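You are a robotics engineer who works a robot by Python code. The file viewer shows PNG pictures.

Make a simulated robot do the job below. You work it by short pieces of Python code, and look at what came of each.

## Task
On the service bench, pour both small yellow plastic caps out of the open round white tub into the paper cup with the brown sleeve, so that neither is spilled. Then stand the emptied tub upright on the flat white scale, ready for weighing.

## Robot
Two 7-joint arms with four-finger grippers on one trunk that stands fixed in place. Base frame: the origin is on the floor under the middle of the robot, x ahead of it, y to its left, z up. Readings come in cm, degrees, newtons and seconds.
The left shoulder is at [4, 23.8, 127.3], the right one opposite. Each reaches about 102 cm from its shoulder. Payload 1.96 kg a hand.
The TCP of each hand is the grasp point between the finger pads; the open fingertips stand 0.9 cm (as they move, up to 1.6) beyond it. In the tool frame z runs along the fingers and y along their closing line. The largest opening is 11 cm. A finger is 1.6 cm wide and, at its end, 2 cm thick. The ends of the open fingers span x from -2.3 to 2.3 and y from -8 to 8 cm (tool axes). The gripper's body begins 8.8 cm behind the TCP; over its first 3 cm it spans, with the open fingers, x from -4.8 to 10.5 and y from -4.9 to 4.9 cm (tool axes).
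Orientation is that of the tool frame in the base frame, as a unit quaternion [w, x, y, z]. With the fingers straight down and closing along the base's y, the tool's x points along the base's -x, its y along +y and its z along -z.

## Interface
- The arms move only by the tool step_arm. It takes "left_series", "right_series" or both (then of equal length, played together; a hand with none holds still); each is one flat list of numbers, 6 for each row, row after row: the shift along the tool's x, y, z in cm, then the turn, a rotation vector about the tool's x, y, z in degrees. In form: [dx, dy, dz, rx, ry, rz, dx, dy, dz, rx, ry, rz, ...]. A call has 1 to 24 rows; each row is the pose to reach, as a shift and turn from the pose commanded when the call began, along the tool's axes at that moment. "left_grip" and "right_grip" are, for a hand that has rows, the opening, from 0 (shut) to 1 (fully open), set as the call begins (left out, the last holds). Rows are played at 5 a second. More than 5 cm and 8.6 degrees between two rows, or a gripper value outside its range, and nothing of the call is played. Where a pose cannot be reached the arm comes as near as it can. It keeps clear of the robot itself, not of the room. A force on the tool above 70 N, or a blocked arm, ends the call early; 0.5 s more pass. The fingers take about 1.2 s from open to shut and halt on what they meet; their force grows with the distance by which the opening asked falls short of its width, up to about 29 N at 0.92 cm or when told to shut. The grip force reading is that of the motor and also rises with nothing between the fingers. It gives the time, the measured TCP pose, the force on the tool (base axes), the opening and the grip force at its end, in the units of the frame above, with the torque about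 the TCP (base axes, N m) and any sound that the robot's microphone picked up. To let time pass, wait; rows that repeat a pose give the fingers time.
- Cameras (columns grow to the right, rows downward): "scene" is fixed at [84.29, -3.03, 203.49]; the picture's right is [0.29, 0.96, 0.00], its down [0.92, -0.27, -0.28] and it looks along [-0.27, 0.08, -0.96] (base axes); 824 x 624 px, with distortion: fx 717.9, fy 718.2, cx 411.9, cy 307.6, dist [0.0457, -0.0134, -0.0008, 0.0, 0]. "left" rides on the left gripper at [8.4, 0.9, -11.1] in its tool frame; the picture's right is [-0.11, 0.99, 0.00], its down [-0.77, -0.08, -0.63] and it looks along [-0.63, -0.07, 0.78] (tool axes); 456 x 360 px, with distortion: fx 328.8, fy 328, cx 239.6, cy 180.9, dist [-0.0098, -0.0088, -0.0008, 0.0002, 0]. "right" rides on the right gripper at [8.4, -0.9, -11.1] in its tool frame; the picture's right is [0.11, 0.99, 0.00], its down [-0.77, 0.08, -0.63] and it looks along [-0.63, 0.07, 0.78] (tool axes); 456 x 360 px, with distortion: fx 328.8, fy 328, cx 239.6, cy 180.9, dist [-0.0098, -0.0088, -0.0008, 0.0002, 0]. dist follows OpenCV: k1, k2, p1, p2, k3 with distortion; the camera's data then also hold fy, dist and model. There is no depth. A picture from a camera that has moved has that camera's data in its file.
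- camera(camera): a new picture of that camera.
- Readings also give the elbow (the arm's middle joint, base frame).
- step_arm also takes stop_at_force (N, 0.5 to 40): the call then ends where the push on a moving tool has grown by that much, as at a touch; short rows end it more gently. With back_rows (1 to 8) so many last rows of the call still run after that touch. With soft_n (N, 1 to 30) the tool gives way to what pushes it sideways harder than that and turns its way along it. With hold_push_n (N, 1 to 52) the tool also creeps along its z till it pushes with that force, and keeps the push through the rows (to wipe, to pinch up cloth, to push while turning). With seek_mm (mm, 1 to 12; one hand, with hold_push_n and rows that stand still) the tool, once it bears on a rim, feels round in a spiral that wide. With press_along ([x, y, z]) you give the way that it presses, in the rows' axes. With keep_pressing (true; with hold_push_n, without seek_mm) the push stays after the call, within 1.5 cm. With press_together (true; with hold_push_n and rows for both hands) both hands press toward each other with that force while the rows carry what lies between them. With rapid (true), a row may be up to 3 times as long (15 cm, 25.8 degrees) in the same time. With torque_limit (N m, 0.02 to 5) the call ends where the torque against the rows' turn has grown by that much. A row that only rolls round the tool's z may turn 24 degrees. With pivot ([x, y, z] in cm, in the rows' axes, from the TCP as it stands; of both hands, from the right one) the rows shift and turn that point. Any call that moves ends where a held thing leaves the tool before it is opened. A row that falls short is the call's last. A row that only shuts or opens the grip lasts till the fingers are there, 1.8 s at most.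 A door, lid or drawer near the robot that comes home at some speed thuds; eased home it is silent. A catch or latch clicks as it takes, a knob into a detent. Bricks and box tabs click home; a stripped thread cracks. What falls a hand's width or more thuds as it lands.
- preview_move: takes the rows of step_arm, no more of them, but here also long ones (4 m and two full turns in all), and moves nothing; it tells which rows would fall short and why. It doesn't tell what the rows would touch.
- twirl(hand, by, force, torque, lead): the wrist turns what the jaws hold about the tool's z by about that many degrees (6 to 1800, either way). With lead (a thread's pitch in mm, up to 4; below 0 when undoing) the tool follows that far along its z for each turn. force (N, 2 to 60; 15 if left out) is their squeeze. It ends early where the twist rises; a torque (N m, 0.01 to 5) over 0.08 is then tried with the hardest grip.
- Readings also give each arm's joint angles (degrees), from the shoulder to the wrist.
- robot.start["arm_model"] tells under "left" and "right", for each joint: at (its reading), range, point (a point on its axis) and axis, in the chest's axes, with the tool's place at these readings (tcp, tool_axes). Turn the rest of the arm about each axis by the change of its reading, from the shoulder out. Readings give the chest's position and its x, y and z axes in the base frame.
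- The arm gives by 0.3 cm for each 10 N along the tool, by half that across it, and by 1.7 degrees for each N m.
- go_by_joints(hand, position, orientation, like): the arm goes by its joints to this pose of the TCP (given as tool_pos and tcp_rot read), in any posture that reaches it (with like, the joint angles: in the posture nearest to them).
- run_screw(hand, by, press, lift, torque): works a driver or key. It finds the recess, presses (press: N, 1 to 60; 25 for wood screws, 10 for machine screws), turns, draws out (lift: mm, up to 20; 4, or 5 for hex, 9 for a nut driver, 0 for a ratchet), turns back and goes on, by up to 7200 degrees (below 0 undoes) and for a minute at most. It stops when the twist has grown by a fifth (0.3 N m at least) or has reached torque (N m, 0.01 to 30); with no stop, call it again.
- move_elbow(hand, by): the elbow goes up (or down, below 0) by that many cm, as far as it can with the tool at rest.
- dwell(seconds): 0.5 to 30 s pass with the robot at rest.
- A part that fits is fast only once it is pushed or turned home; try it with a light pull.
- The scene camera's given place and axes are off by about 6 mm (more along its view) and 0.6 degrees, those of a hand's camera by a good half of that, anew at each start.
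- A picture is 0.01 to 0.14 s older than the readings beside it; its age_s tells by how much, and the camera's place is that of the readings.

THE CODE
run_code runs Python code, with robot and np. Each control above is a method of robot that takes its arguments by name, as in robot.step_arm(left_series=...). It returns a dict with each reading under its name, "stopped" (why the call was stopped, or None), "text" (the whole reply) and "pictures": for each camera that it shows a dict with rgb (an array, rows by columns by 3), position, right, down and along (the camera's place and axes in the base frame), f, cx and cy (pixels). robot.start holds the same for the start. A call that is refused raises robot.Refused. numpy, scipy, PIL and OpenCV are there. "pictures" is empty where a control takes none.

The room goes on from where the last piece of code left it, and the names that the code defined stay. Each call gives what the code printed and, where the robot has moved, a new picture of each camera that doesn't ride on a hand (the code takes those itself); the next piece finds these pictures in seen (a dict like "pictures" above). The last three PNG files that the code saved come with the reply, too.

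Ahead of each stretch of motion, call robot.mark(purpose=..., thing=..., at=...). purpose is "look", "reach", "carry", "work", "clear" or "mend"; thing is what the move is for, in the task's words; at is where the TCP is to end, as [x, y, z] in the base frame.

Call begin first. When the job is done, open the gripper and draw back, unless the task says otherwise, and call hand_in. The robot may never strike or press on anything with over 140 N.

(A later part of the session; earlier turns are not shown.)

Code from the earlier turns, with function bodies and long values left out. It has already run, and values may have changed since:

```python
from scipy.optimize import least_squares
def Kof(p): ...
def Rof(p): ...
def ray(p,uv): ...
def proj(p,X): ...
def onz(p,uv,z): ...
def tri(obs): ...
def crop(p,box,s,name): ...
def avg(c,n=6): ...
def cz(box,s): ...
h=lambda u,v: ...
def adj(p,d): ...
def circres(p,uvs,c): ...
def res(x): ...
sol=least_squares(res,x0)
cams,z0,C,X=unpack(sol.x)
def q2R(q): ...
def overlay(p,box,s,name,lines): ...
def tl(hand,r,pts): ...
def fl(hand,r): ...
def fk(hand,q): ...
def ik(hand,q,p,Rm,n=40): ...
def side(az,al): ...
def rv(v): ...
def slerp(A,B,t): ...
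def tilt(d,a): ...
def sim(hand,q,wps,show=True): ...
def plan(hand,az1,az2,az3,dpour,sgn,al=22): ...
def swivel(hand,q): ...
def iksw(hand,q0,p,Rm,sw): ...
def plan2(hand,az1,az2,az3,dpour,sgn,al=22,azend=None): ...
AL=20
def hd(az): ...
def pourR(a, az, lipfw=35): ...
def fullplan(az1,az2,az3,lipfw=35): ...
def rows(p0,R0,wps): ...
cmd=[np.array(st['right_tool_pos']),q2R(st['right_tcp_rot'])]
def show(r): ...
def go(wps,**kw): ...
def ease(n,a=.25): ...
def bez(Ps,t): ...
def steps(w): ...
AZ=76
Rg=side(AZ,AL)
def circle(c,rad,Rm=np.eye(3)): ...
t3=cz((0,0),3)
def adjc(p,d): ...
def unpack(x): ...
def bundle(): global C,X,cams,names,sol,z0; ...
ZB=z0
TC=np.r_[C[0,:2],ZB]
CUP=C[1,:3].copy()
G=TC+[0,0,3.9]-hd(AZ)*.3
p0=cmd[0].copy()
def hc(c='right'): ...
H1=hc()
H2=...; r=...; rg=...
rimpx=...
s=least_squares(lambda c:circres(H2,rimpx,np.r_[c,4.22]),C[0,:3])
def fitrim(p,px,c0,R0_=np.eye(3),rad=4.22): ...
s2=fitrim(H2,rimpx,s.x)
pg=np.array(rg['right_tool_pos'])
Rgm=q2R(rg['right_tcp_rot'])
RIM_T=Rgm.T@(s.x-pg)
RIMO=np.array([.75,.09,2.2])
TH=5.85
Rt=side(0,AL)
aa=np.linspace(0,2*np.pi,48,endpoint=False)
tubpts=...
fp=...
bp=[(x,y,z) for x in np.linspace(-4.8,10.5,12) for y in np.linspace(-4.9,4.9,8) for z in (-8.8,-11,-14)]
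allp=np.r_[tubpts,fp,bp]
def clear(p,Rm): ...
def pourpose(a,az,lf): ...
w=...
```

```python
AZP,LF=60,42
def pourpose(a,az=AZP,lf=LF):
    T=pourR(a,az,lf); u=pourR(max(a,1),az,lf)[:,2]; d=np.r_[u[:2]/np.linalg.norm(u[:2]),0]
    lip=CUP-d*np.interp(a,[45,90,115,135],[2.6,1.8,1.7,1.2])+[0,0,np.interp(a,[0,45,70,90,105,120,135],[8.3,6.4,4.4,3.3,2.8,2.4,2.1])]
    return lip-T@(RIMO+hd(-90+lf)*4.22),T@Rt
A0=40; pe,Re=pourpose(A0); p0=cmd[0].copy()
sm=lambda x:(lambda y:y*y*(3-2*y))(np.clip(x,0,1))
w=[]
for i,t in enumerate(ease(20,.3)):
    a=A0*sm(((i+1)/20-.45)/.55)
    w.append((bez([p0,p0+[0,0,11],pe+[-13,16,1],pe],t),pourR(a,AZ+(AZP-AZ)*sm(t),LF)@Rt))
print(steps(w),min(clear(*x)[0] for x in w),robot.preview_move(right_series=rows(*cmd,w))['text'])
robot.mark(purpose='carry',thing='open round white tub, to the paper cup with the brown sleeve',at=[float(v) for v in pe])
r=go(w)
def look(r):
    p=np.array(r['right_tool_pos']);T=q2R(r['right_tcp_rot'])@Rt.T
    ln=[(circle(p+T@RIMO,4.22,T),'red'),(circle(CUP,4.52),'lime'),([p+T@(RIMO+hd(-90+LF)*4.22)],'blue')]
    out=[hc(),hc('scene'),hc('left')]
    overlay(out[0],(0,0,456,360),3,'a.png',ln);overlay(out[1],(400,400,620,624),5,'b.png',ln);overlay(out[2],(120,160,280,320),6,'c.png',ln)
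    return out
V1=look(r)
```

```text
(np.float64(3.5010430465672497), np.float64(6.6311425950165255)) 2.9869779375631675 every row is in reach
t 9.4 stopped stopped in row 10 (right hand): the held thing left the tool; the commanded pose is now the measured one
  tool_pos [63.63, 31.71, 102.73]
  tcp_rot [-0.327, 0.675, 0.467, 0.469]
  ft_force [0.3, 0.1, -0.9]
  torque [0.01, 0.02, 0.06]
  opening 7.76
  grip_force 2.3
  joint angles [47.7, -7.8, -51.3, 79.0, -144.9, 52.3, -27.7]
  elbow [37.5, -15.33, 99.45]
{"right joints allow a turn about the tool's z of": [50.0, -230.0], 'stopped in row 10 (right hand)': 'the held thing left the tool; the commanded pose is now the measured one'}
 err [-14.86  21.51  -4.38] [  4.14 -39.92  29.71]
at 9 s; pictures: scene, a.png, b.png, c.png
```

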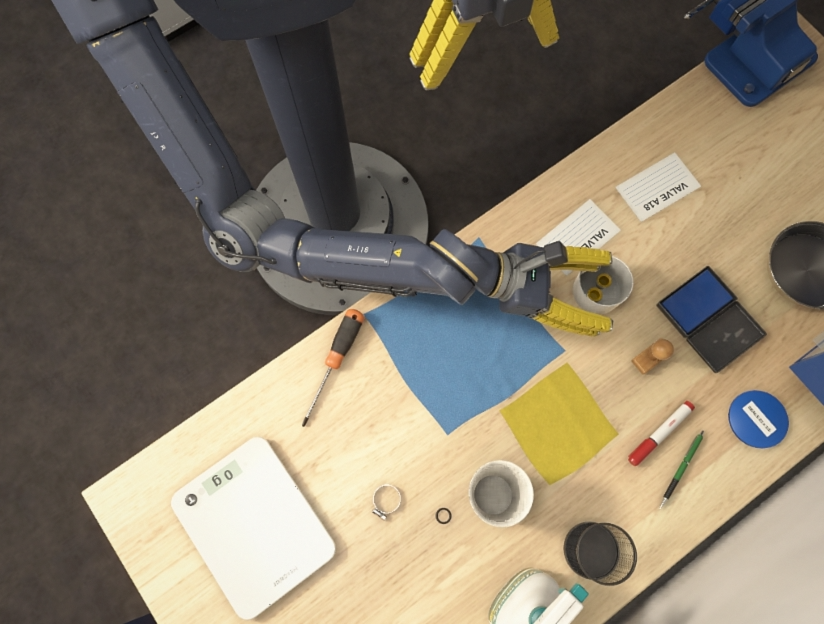

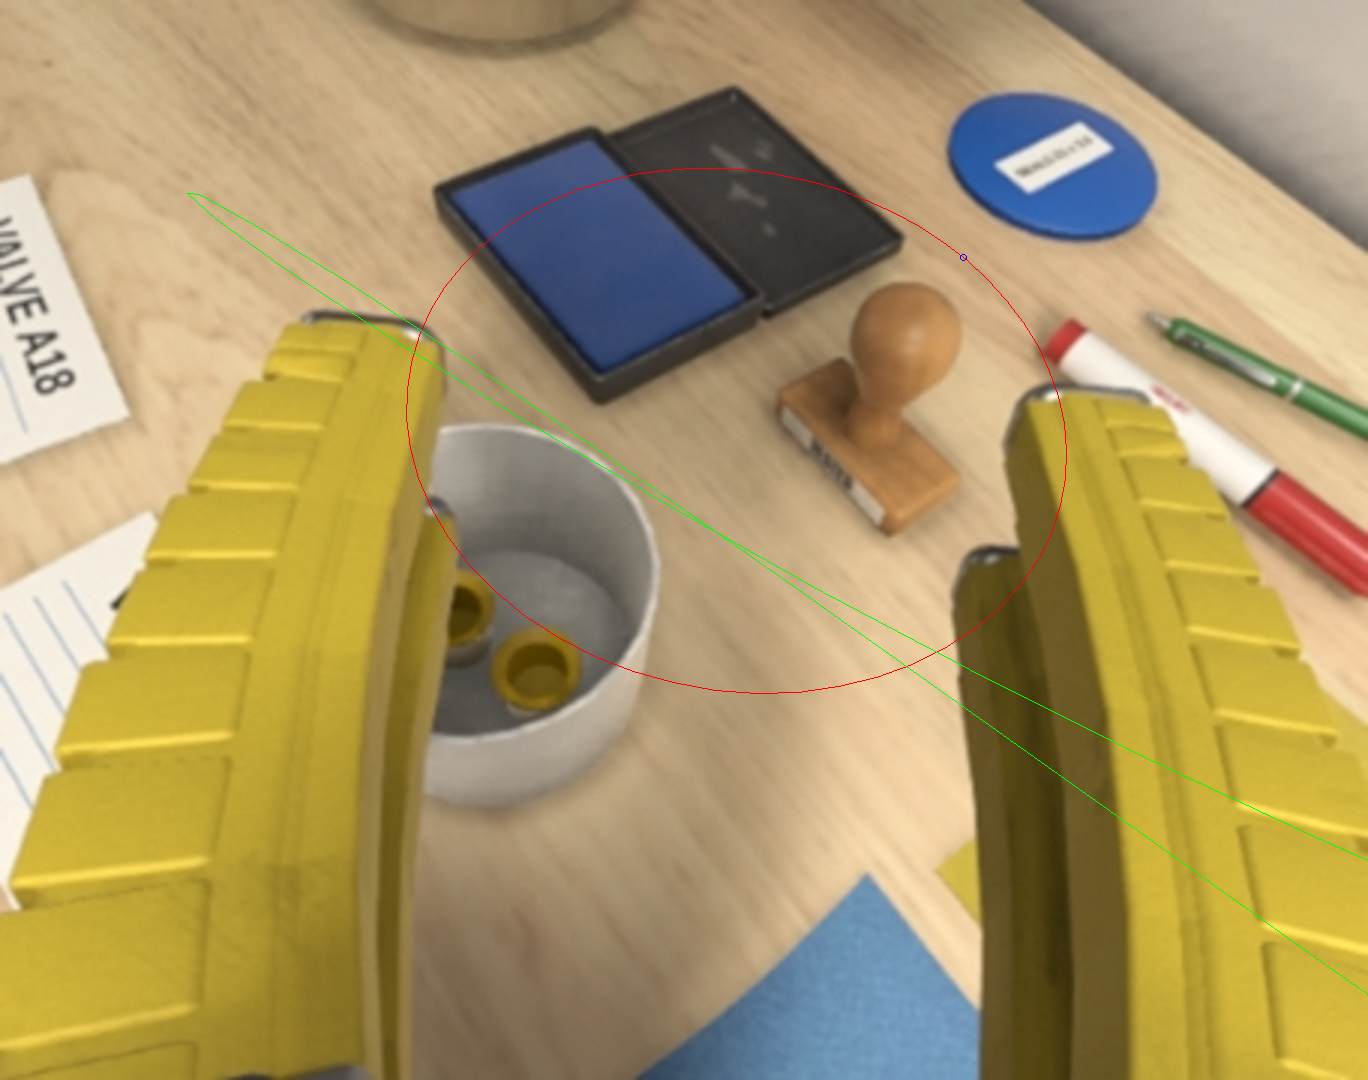

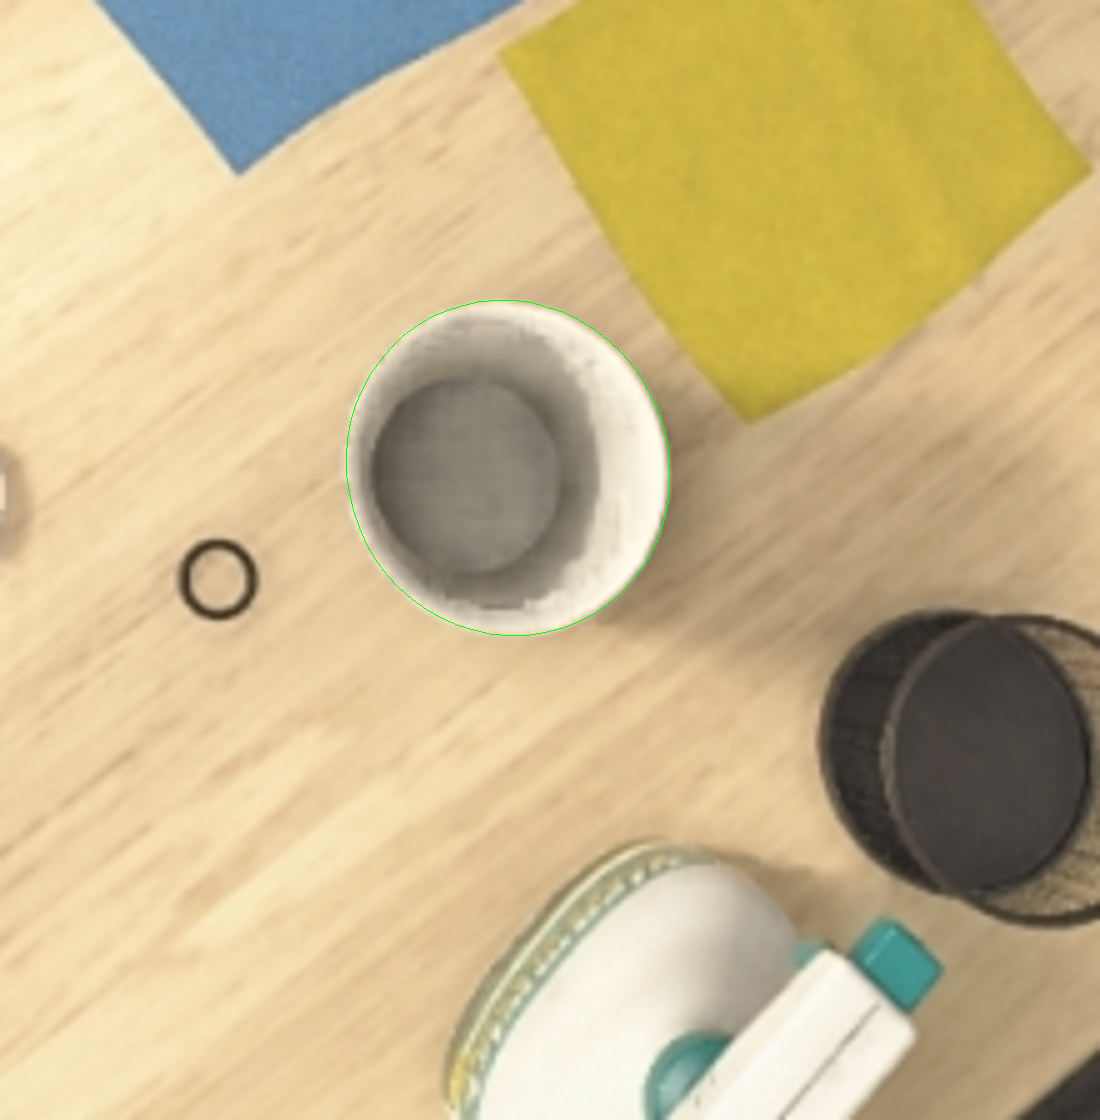

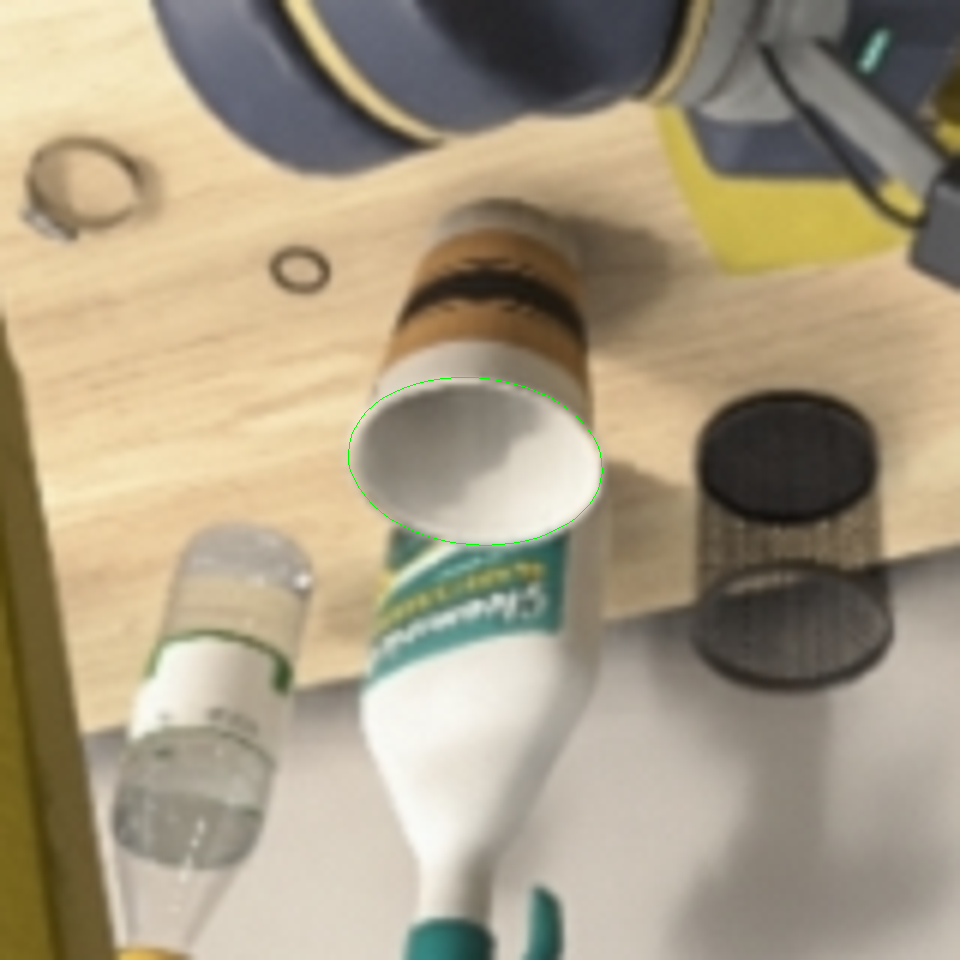

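```python
print(r['text'][-700:]); rs=r
def ontool(p,r,uv,x):
    o,d=ray(p,uv); Rm=q2R(r['right_tcp_rot']); o=Rm.T@(o-np.array(r['right_tool_pos'])); d=Rm.T@d
    return o+d*(x-o[0])/d[0]
H3=V1[0]
for x in (2.3,):
    print('L inner',[ontool(H3,rs,t3(*a),x) for a in [(415,322),(440,350),(420,480),(385,600),(360,740),(358,900),(362,1060)]])
    print('R inner',[ontool(H3,rs,t3(*a),x) for a in [(1045,388),(1018,425),(1050,530),(1092,650),(1118,780),(1128,930),(1135,1070)]])
    print('L outer',[ontool(H3,rs,t3(*a),x) for a in [(285,325),(240,385),(190,460),(125,570),(75,660),(40,765)]])
print('lower tips',[ontool(H3,rs,t3(*a),-.7) for a in [(437,500),(456,525),(985,548),(962,575)]])
crop(H3,(0,0,456,360),3,'a.png');crop(V1[1],(540,230,660,345),9,'b.png');crop(V1[2],(270,60,400,190),8,'c.png')
print(np.array([x[0] for x in w[:10]]))
```

```text
orce: 0.1
left_joint angles: [116.7, 40.8, -72.5, 116.7, -109.3, 141.5, -144.0]
left_elbow: [35.53, 50.35, 144.25]
right_tool_pos: [63.63, 31.71, 102.73]
right_tcp_rot: [-0.327, 0.675, 0.467, 0.469]
right_ft_force: [0.3, 0.1, -0.9]
right_torque: [0.01, 0.02, 0.06]
right_opening: 7.76
right_grip_force: 2.3
right_joint angles: [47.7, -7.8, -51.3, 79.0, -144.9, 52.3, -27.7]
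right_elbow: [37.5, -15.33, 99.45]
right joints allow a turn about the tool's z of: [50.0, -230.0]
chest position: [0.03, -0.06, 127.31]
chest axes: [[1.0, 0.0001, 0.0001], [-0.0001, 1.0, -0.0001], [-0.0001, 0.0001, 1.0]]
stopped in row 10 (right hand): the held thing left the tool; the commanded pose is now the measured one
L inner [array([ 2.3 , -4.51,  0.88]), array([ 2.3 , -4.03,  0.2 ]), array([ 2.3 , -3.62, -2.62]), array([ 2.3, -3.5, -4.5]), array([ 2.3 , -3.28, -6.12]), array([ 2.3 , -2.91, -7.49]), array([ 2.3 , -2.6 , -8.55])]
R inner [array([2.3 , 4.1 , 0.74]), array([ 2.3 ,  3.46, -0.32]), array([ 2.3 ,  3.29, -2.54]), array([ 2.3 ,  3.2 , -4.43]), array([ 2.3 ,  2.96, -6.  ]), array([ 2.3 ,  2.59, -7.38]), array([ 2.3 ,  2.31, -8.39])]
L outer [array([ 2.3 , -6.07,  0.47]), array([ 2.3 , -6.07, -1.07]), array([ 2.3 , -6.01, -2.62]), array([ 2.3 , -5.88, -4.38]), array([ 2.3 , -5.77, -5.51]), array([ 2.3 , -5.51, -6.57])]
lower tips [array([-0.7 , -4.44,  0.93]), array([-0.7 , -4.04,  0.36]), array([-0.7 ,  4.13,  0.9 ]), array([-0.7 ,  3.61,  0.18])]
[[ 60.26  37.65  92.2 ]
 [ 60.27  37.64  92.78]
 [ 60.31  37.56  93.72]
 [ 60.4   37.35  94.98]
 [ 60.62  36.92  96.52]
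 [ 61.01  36.14  98.26]
 [ 61.6   35.01  99.98]
 [ 62.38  33.59 101.52]
 [ 63.34  31.89 102.88]
 [ 64.5   29.93 104.06]]
at 9 s; pictures: a.png, b.png, c.png
```

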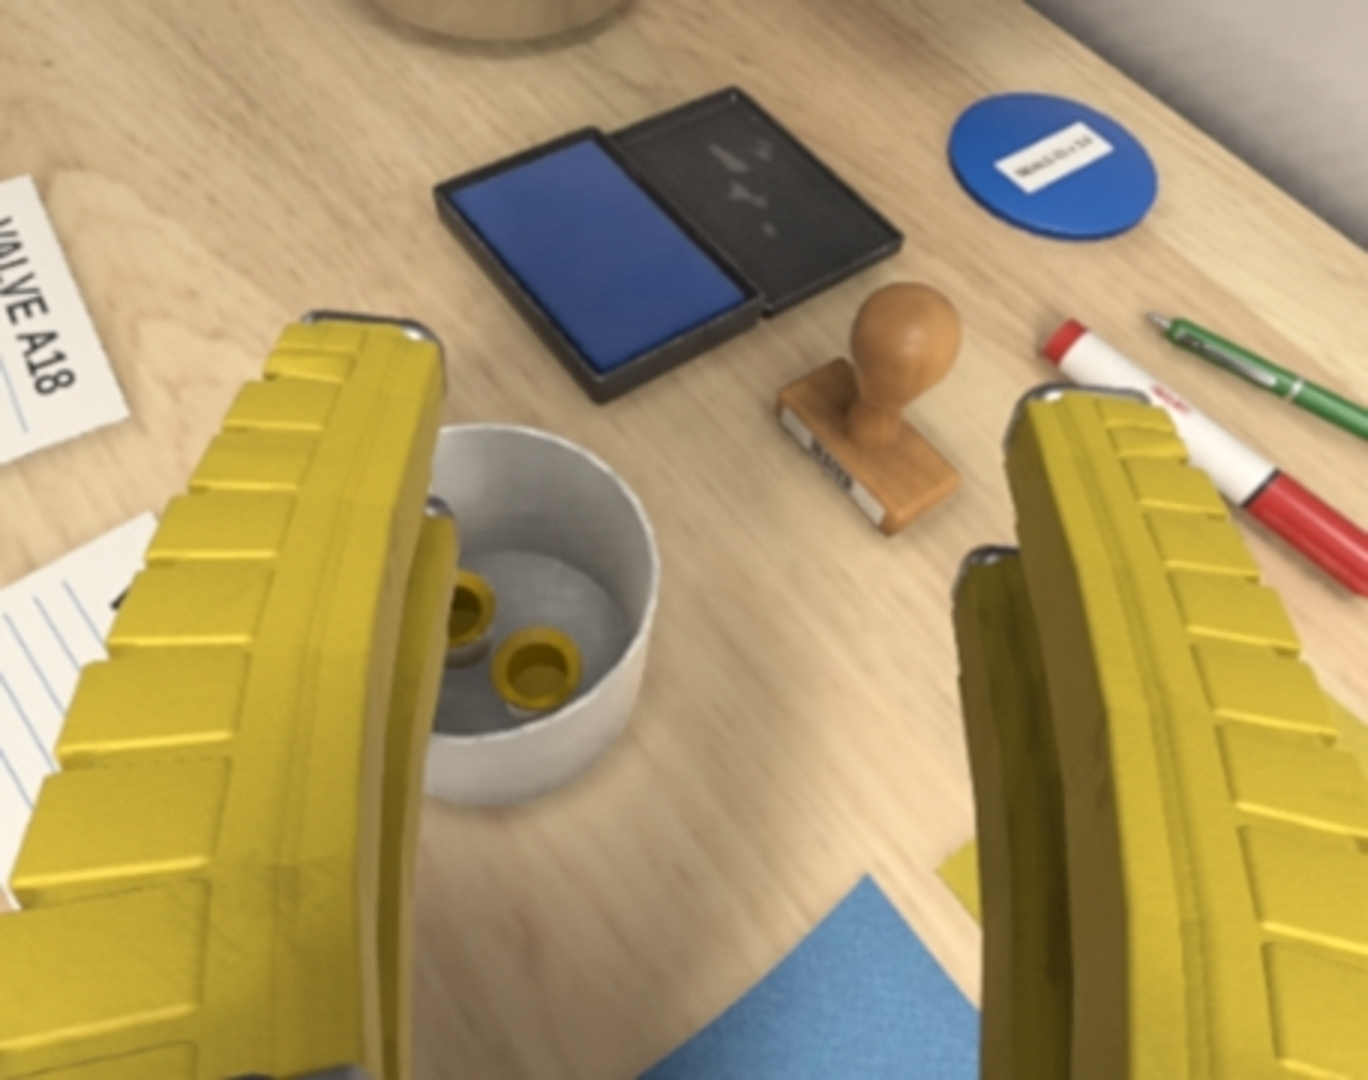

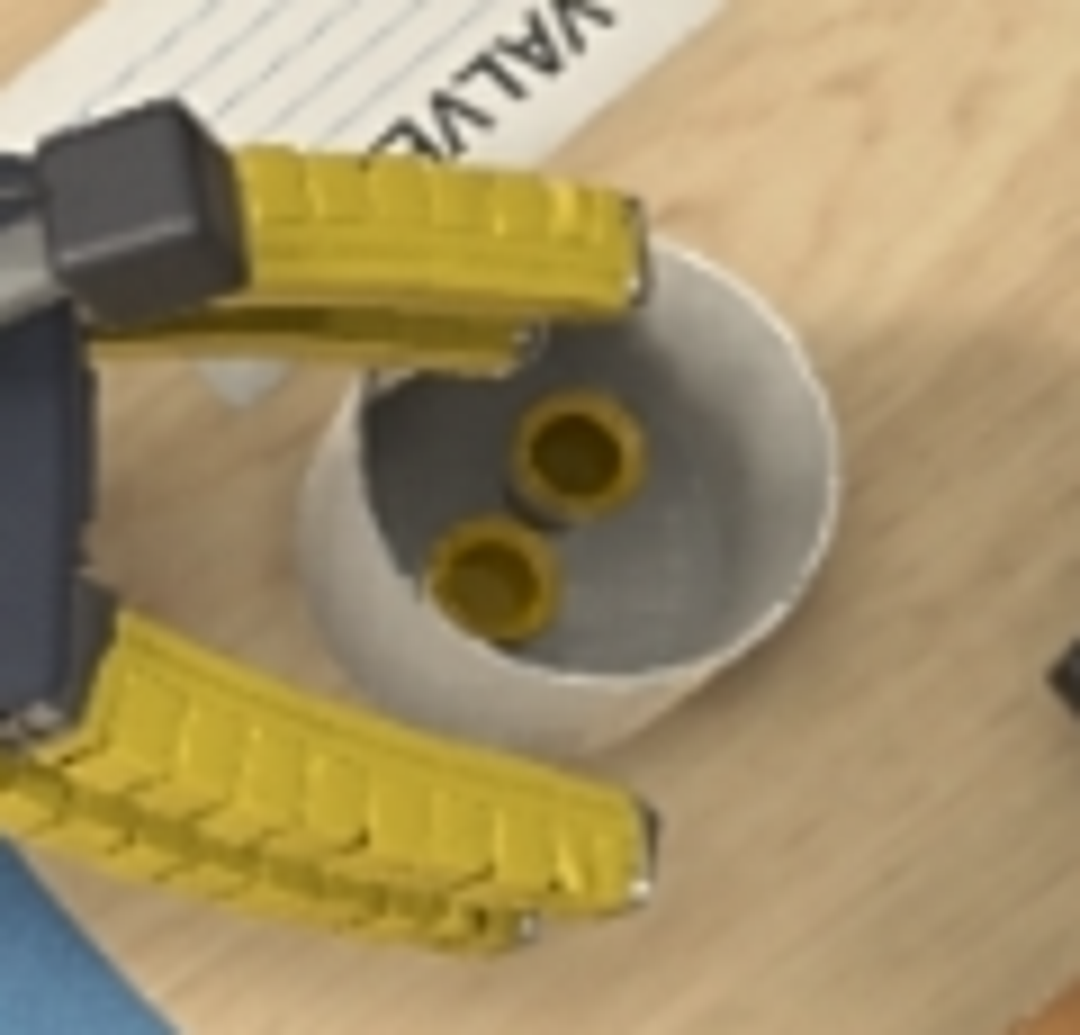

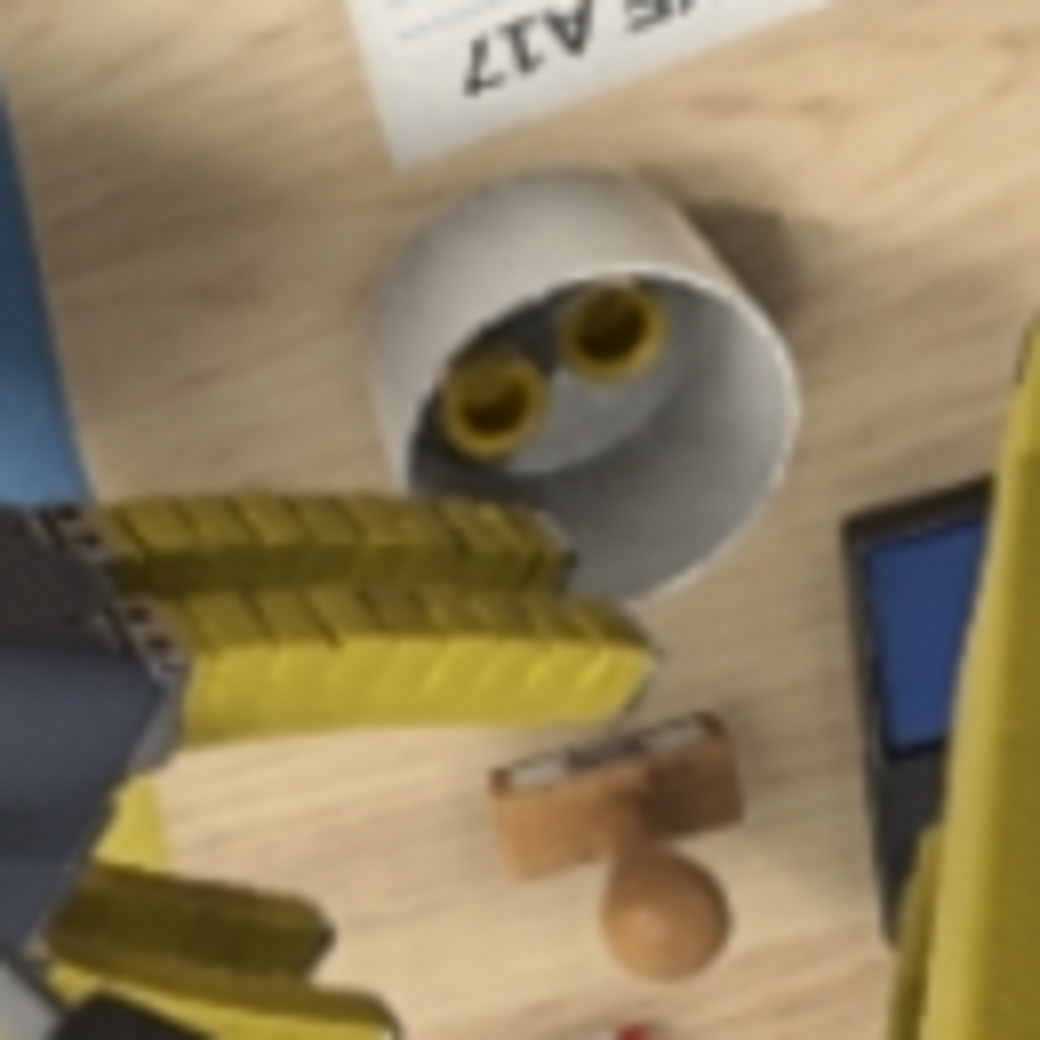

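```python
Sz=cz((540,230),9);Lz=cz((270,60),8)
ob=[(H3,[t3(*a) for a in [(450,428),(520,429),(590,457),(640,510),(656,575),(640,645),(590,703),(520,734),(445,740)]]),
    (V1[1],[Sz(*a) for a in [(665,245),(750,295),(815,385),(835,475),(810,580),(735,655),(620,683),(500,655),(410,585),(365,490)]]),
    (V1[2],[Lz(*a) for a in [(408,460),(450,365),(530,300),(625,268),(720,290),(780,350),(796,420),(765,510),(690,580)]])]
for p,px in ob: s=least_squares(lambda c:circres(p,px,np.r_[c,93.93,4.22]),[60,37]); print(s.x,s.cost)
s=least_squares(lambda c:np.concatenate([circres(p,px,np.r_[c,4.22]) for p,px in ob]),[60,37,94]); print(s.x,s.cost)
TC=np.r_[s.x[:2]+[.05,.15],ZB]
AZ=74;Rg=side(AZ,AL)
G=TC+hd(AZ)*1.15+[-.03,0,3.45]
p0,R0=cmd
w=[(bez([p0,G-hd(AZ)*6+[0,0,7],G-hd(AZ)*4.5+[0,0,1.5],G],t),slerp(R0,Rg,sm(t*1.5))) for t in ease(13,.3)]
fo=np.array([(x,sg*(6.15+.42*z+k),z) for z in np.linspace(-8.8,.6,20) for x in (-2.3,-.7,.7,2.3) for sg in(-1,1) for k in (0,1.7)]+bp)
def cl2(p,Rm):
    W=fo@Rm.T+p; rr=np.linalg.norm(W[:,:2]-TC[:2],axis=1); zc=np.clip(W[:,2],ZB,93.95)
    return np.min(np.hypot(np.maximum(rr-4.28,0),W[:,2]-zc)),W[:,2].min()-ZB
print(G,steps(w),np.array([cl2(*x) for x in w]).T,robot.preview_move(right_series=rows(*cmd,w))['text'])
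```

```text
[60.07 36.95] 1.2198106493318104
[60.03 36.77] 0.41477493097580487
[60.08 36.88] 0.2434841621828482
[60.05 36.87 94.02] 4.52117711712045
[60.39 38.13 91.55] (np.float64(1.7126708074748143), np.float64(1.0794858686590307)) [[ 6.26  5.73  4.87  3.81  2.93  2.55  2.42  2.27  1.83  1.39  1.05  0.82
   0.75]
 [12.06 11.52 10.6   9.28  7.8   6.36  4.99  3.74  2.65  1.84  1.37  1.15
   1.08]] every row is in reach
at 9 s; pictures: scene
```

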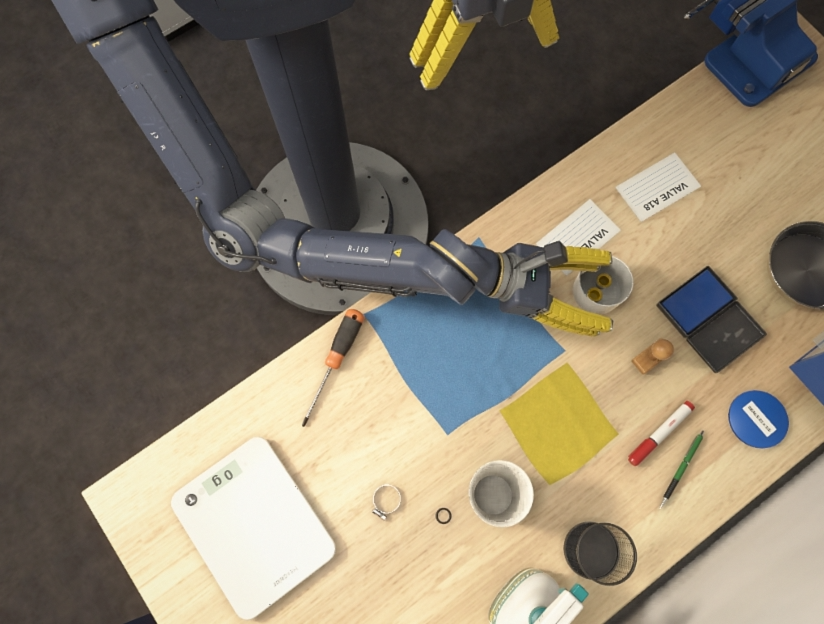

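```python
robot.mark(purpose='mend',thing='open round white tub, gripped anew after it slipped',at=[float(v) for v in G])
r=go(w,right_grip=1.0)
H4=hc(); overlay(H4,(0,0,456,360),2,'a.png',[(circle([*TC[:2],93.95],4.22),'red')])
if not r['stopped'] and np.linalg.norm(np.array(r['right_tool_pos'])-G)<.5 and np.linalg.norm(r['right_ft_force'])<4:
    r=go([(G,Rg)]*5,right_grip=0.55); rg=r; print(r.get('right_mean force'))
    H5=hc(); overlay(H5,(0,0,456,360),3,'b.png',[(circle([*TC[:2],93.95],4.22),'red')])
    overlay(hc('left'),(250,40,400,170),7,'c.png',[(circle([*TC[:2],93.95],4.22),'red')])
```

```text
t 12.4 stopped None
  tool_pos [60.47, 38.07, 91.68]
  tcp_rot [-0.344, 0.656, 0.493, 0.456]
  ft_force [0.1, -0.4, -0.2]
  torque [-0.02, 0.0, -0.03]
  opening 10.94
  grip_force 0.0
  joint angles [43.0, -14.2, -55.9, 62.1, -130.5, 38.3, -43.1]
  elbow [33.99, -10.02, 97.73]
{"right joints allow a turn about the tool's z of": [10.0, -230.0]}
 err [ 0.08 -0.06  0.13] [-0.28  0.18 -0.08]
t 14.2 stopped None
  tool_pos [60.47, 38.07, 91.68]
  tcp_rot [-0.344, 0.656, 0.493, 0.456]
  ft_force [-0.1, 0.5, -0.3]
  torque [-0.02, 0.0, 0.03]
  opening 8.36
  grip_force 23.5
  joint angles [43.0, -14.2, -55.9, 62.1, -130.5, 38.3, -43.1]
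  elbow [33.99, -10.02, 97.73]
{"right joints allow a turn about the tool's z of": [10.0, -230.0]}
 err [ 0.08 -0.06  0.13] [-0.28  0.18 -0.08]
[-0.04, 0.1, -0.29]
at 14 s; pictures: scene, a.png, b.png, c.png
```

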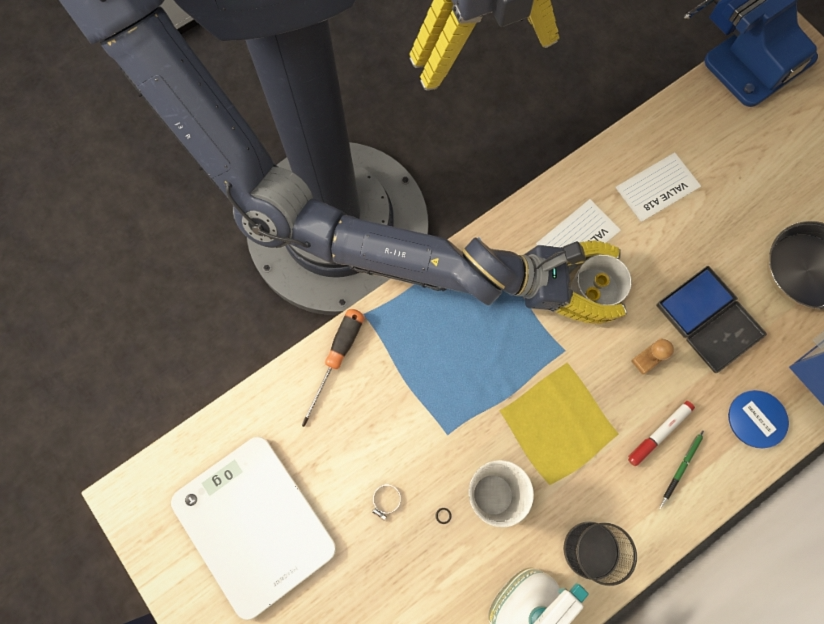

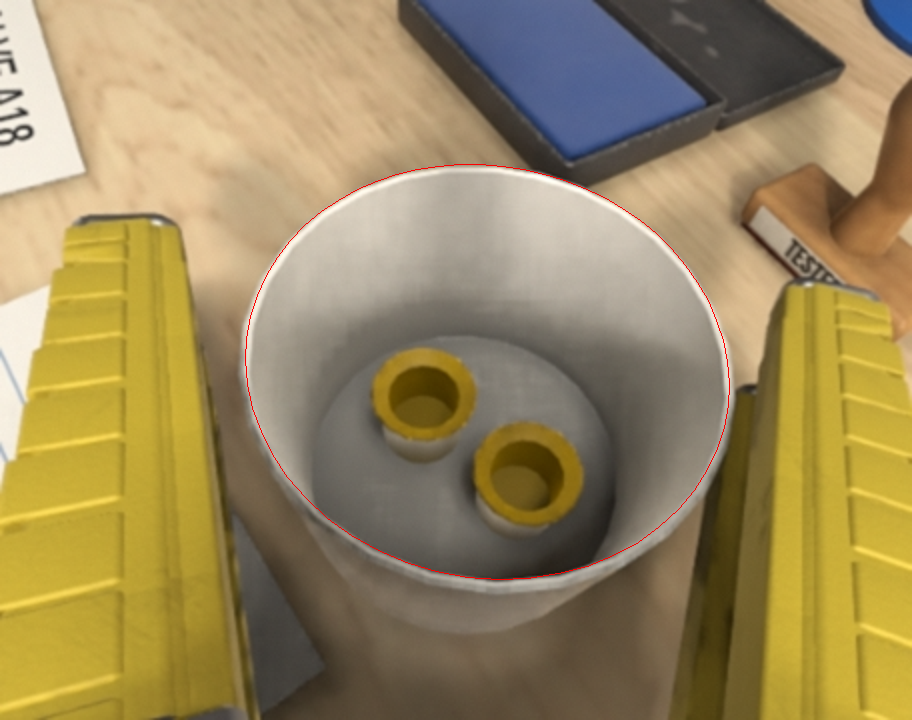

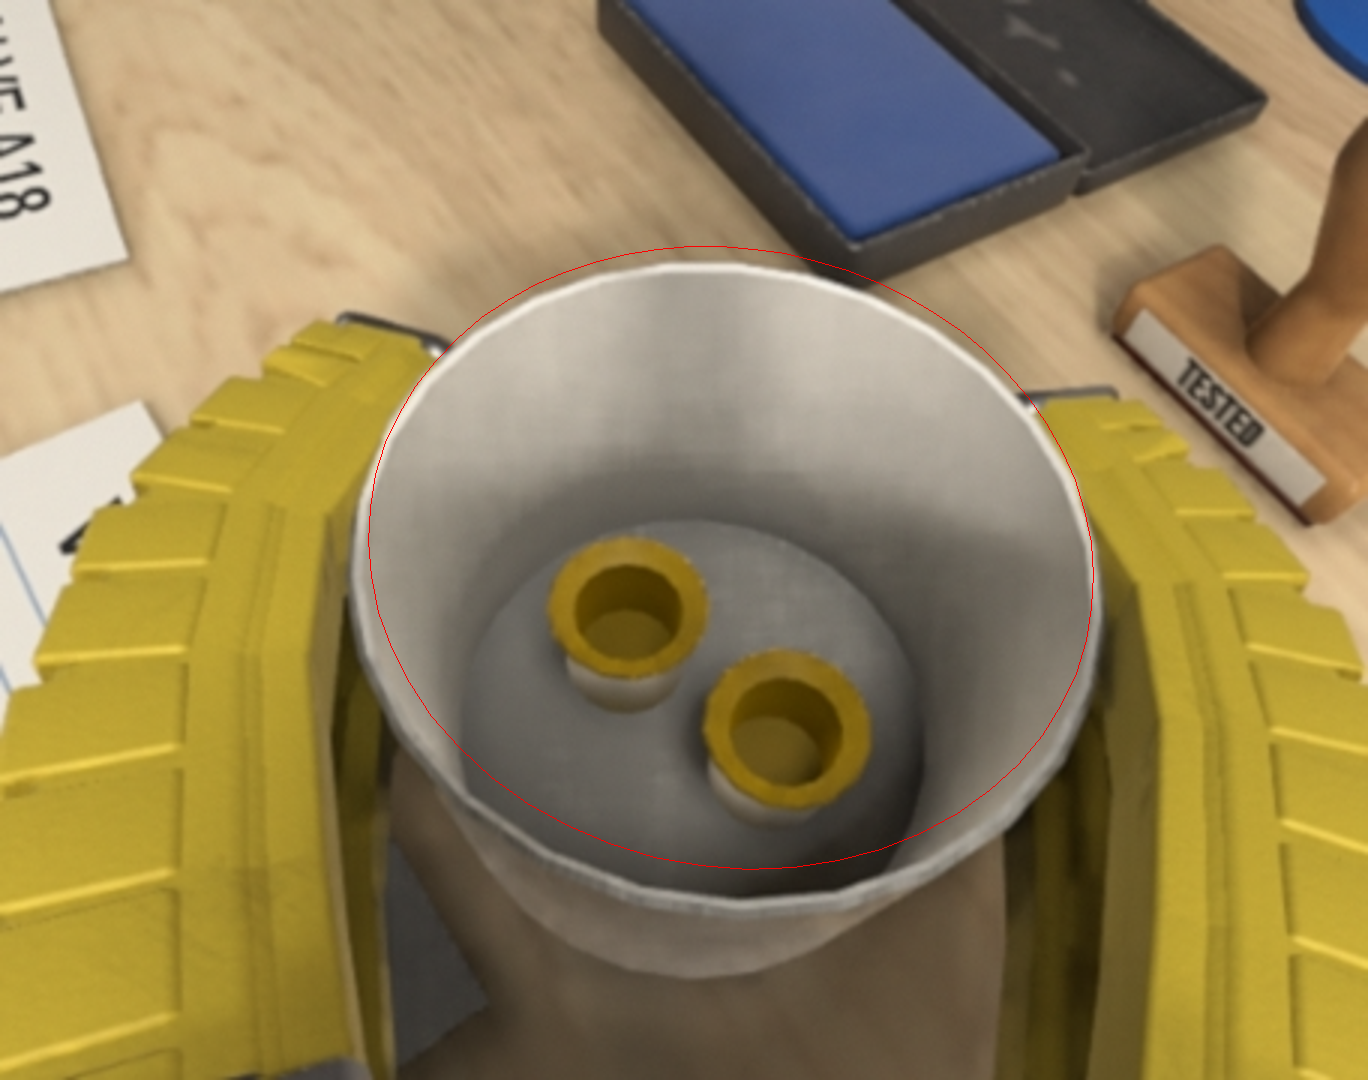

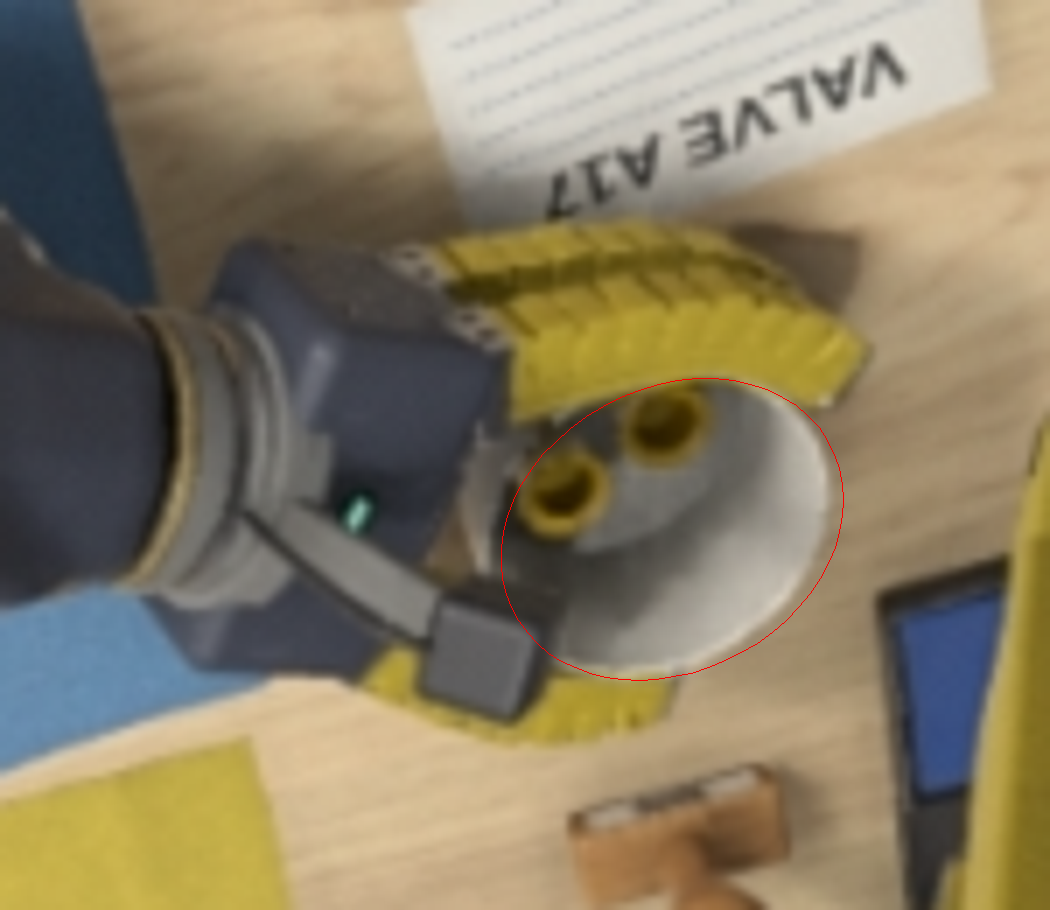

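```python
rimpx=[t3(*a) for a in [(356,570),(385,450),(455,350),(560,290),(700,267),(830,282),(940,332),(1030,410),(1088,520),(1098,630),(1062,755),(990,840),(880,890),(760,907),(630,894),(520,840),(430,765),(372,670)]]
s2=fitrim(H5,rimpx,np.r_[TC[:2],94]); print(s2.x,s2.cost)
pg=np.array(rg['right_tool_pos']);Rgm=q2R(rg['right_tcp_rot'])
RIM_T=Rgm.T@(s2.x[:3]-pg); TUB_R=Rgm.T@rv([s2.x[3],s2.x[4],0]); print(RIM_T,Rt@RIM_T,Rt@TUB_R[:,2])
robot.mark(purpose='carry',thing='open round white tub',at=[float(v) for v in G+[0,0,3]])
r=go([(G+[0,0,3*t],Rg) for t in ease(5,.4)])
def rimline(r):
    p=np.array(r['right_tool_pos']);Rm=q2R(r['right_tcp_rot']); return (circle(p+Rm@RIM_T,4.22,Rm@TUB_R),'red')
H6=hc(); overlay(H6,(0,0,456,360),3,'b.png',[rimline(r)])
overlay(hc('left'),(250,40,400,170),7,'c.png',[rimline(r)])
```

```text
[59.97 36.63 94.08 -0.85  0.29] 5.815082925312448
[ 1.72 -0.08 -2.26] [-1.54  0.08  2.39] [0.01 0.   1.  ]
t 15.5 stopped None
  tool_pos [60.35, 38.05, 94.47]
  tcp_rot [-0.345, 0.655, 0.494, 0.456]
  ft_force [0.2, -0.4, -0.2]
  torque [0.01, 0.02, 0.04]
  opening 8.36
  grip_force 24.3
  joint angles [44.5, -13.8, -55.9, 65.7, -134.7, 41.2, -38.1]
  elbow [35.1, -10.94, 98.67]
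{"right joints allow a turn about the tool's z of": [10.0, -230.0]}
 err [-0.04 -0.08 -0.08] [-0.22  0.15  0.1 ]
at 16 s; pictures: scene, b.png, c.png
```

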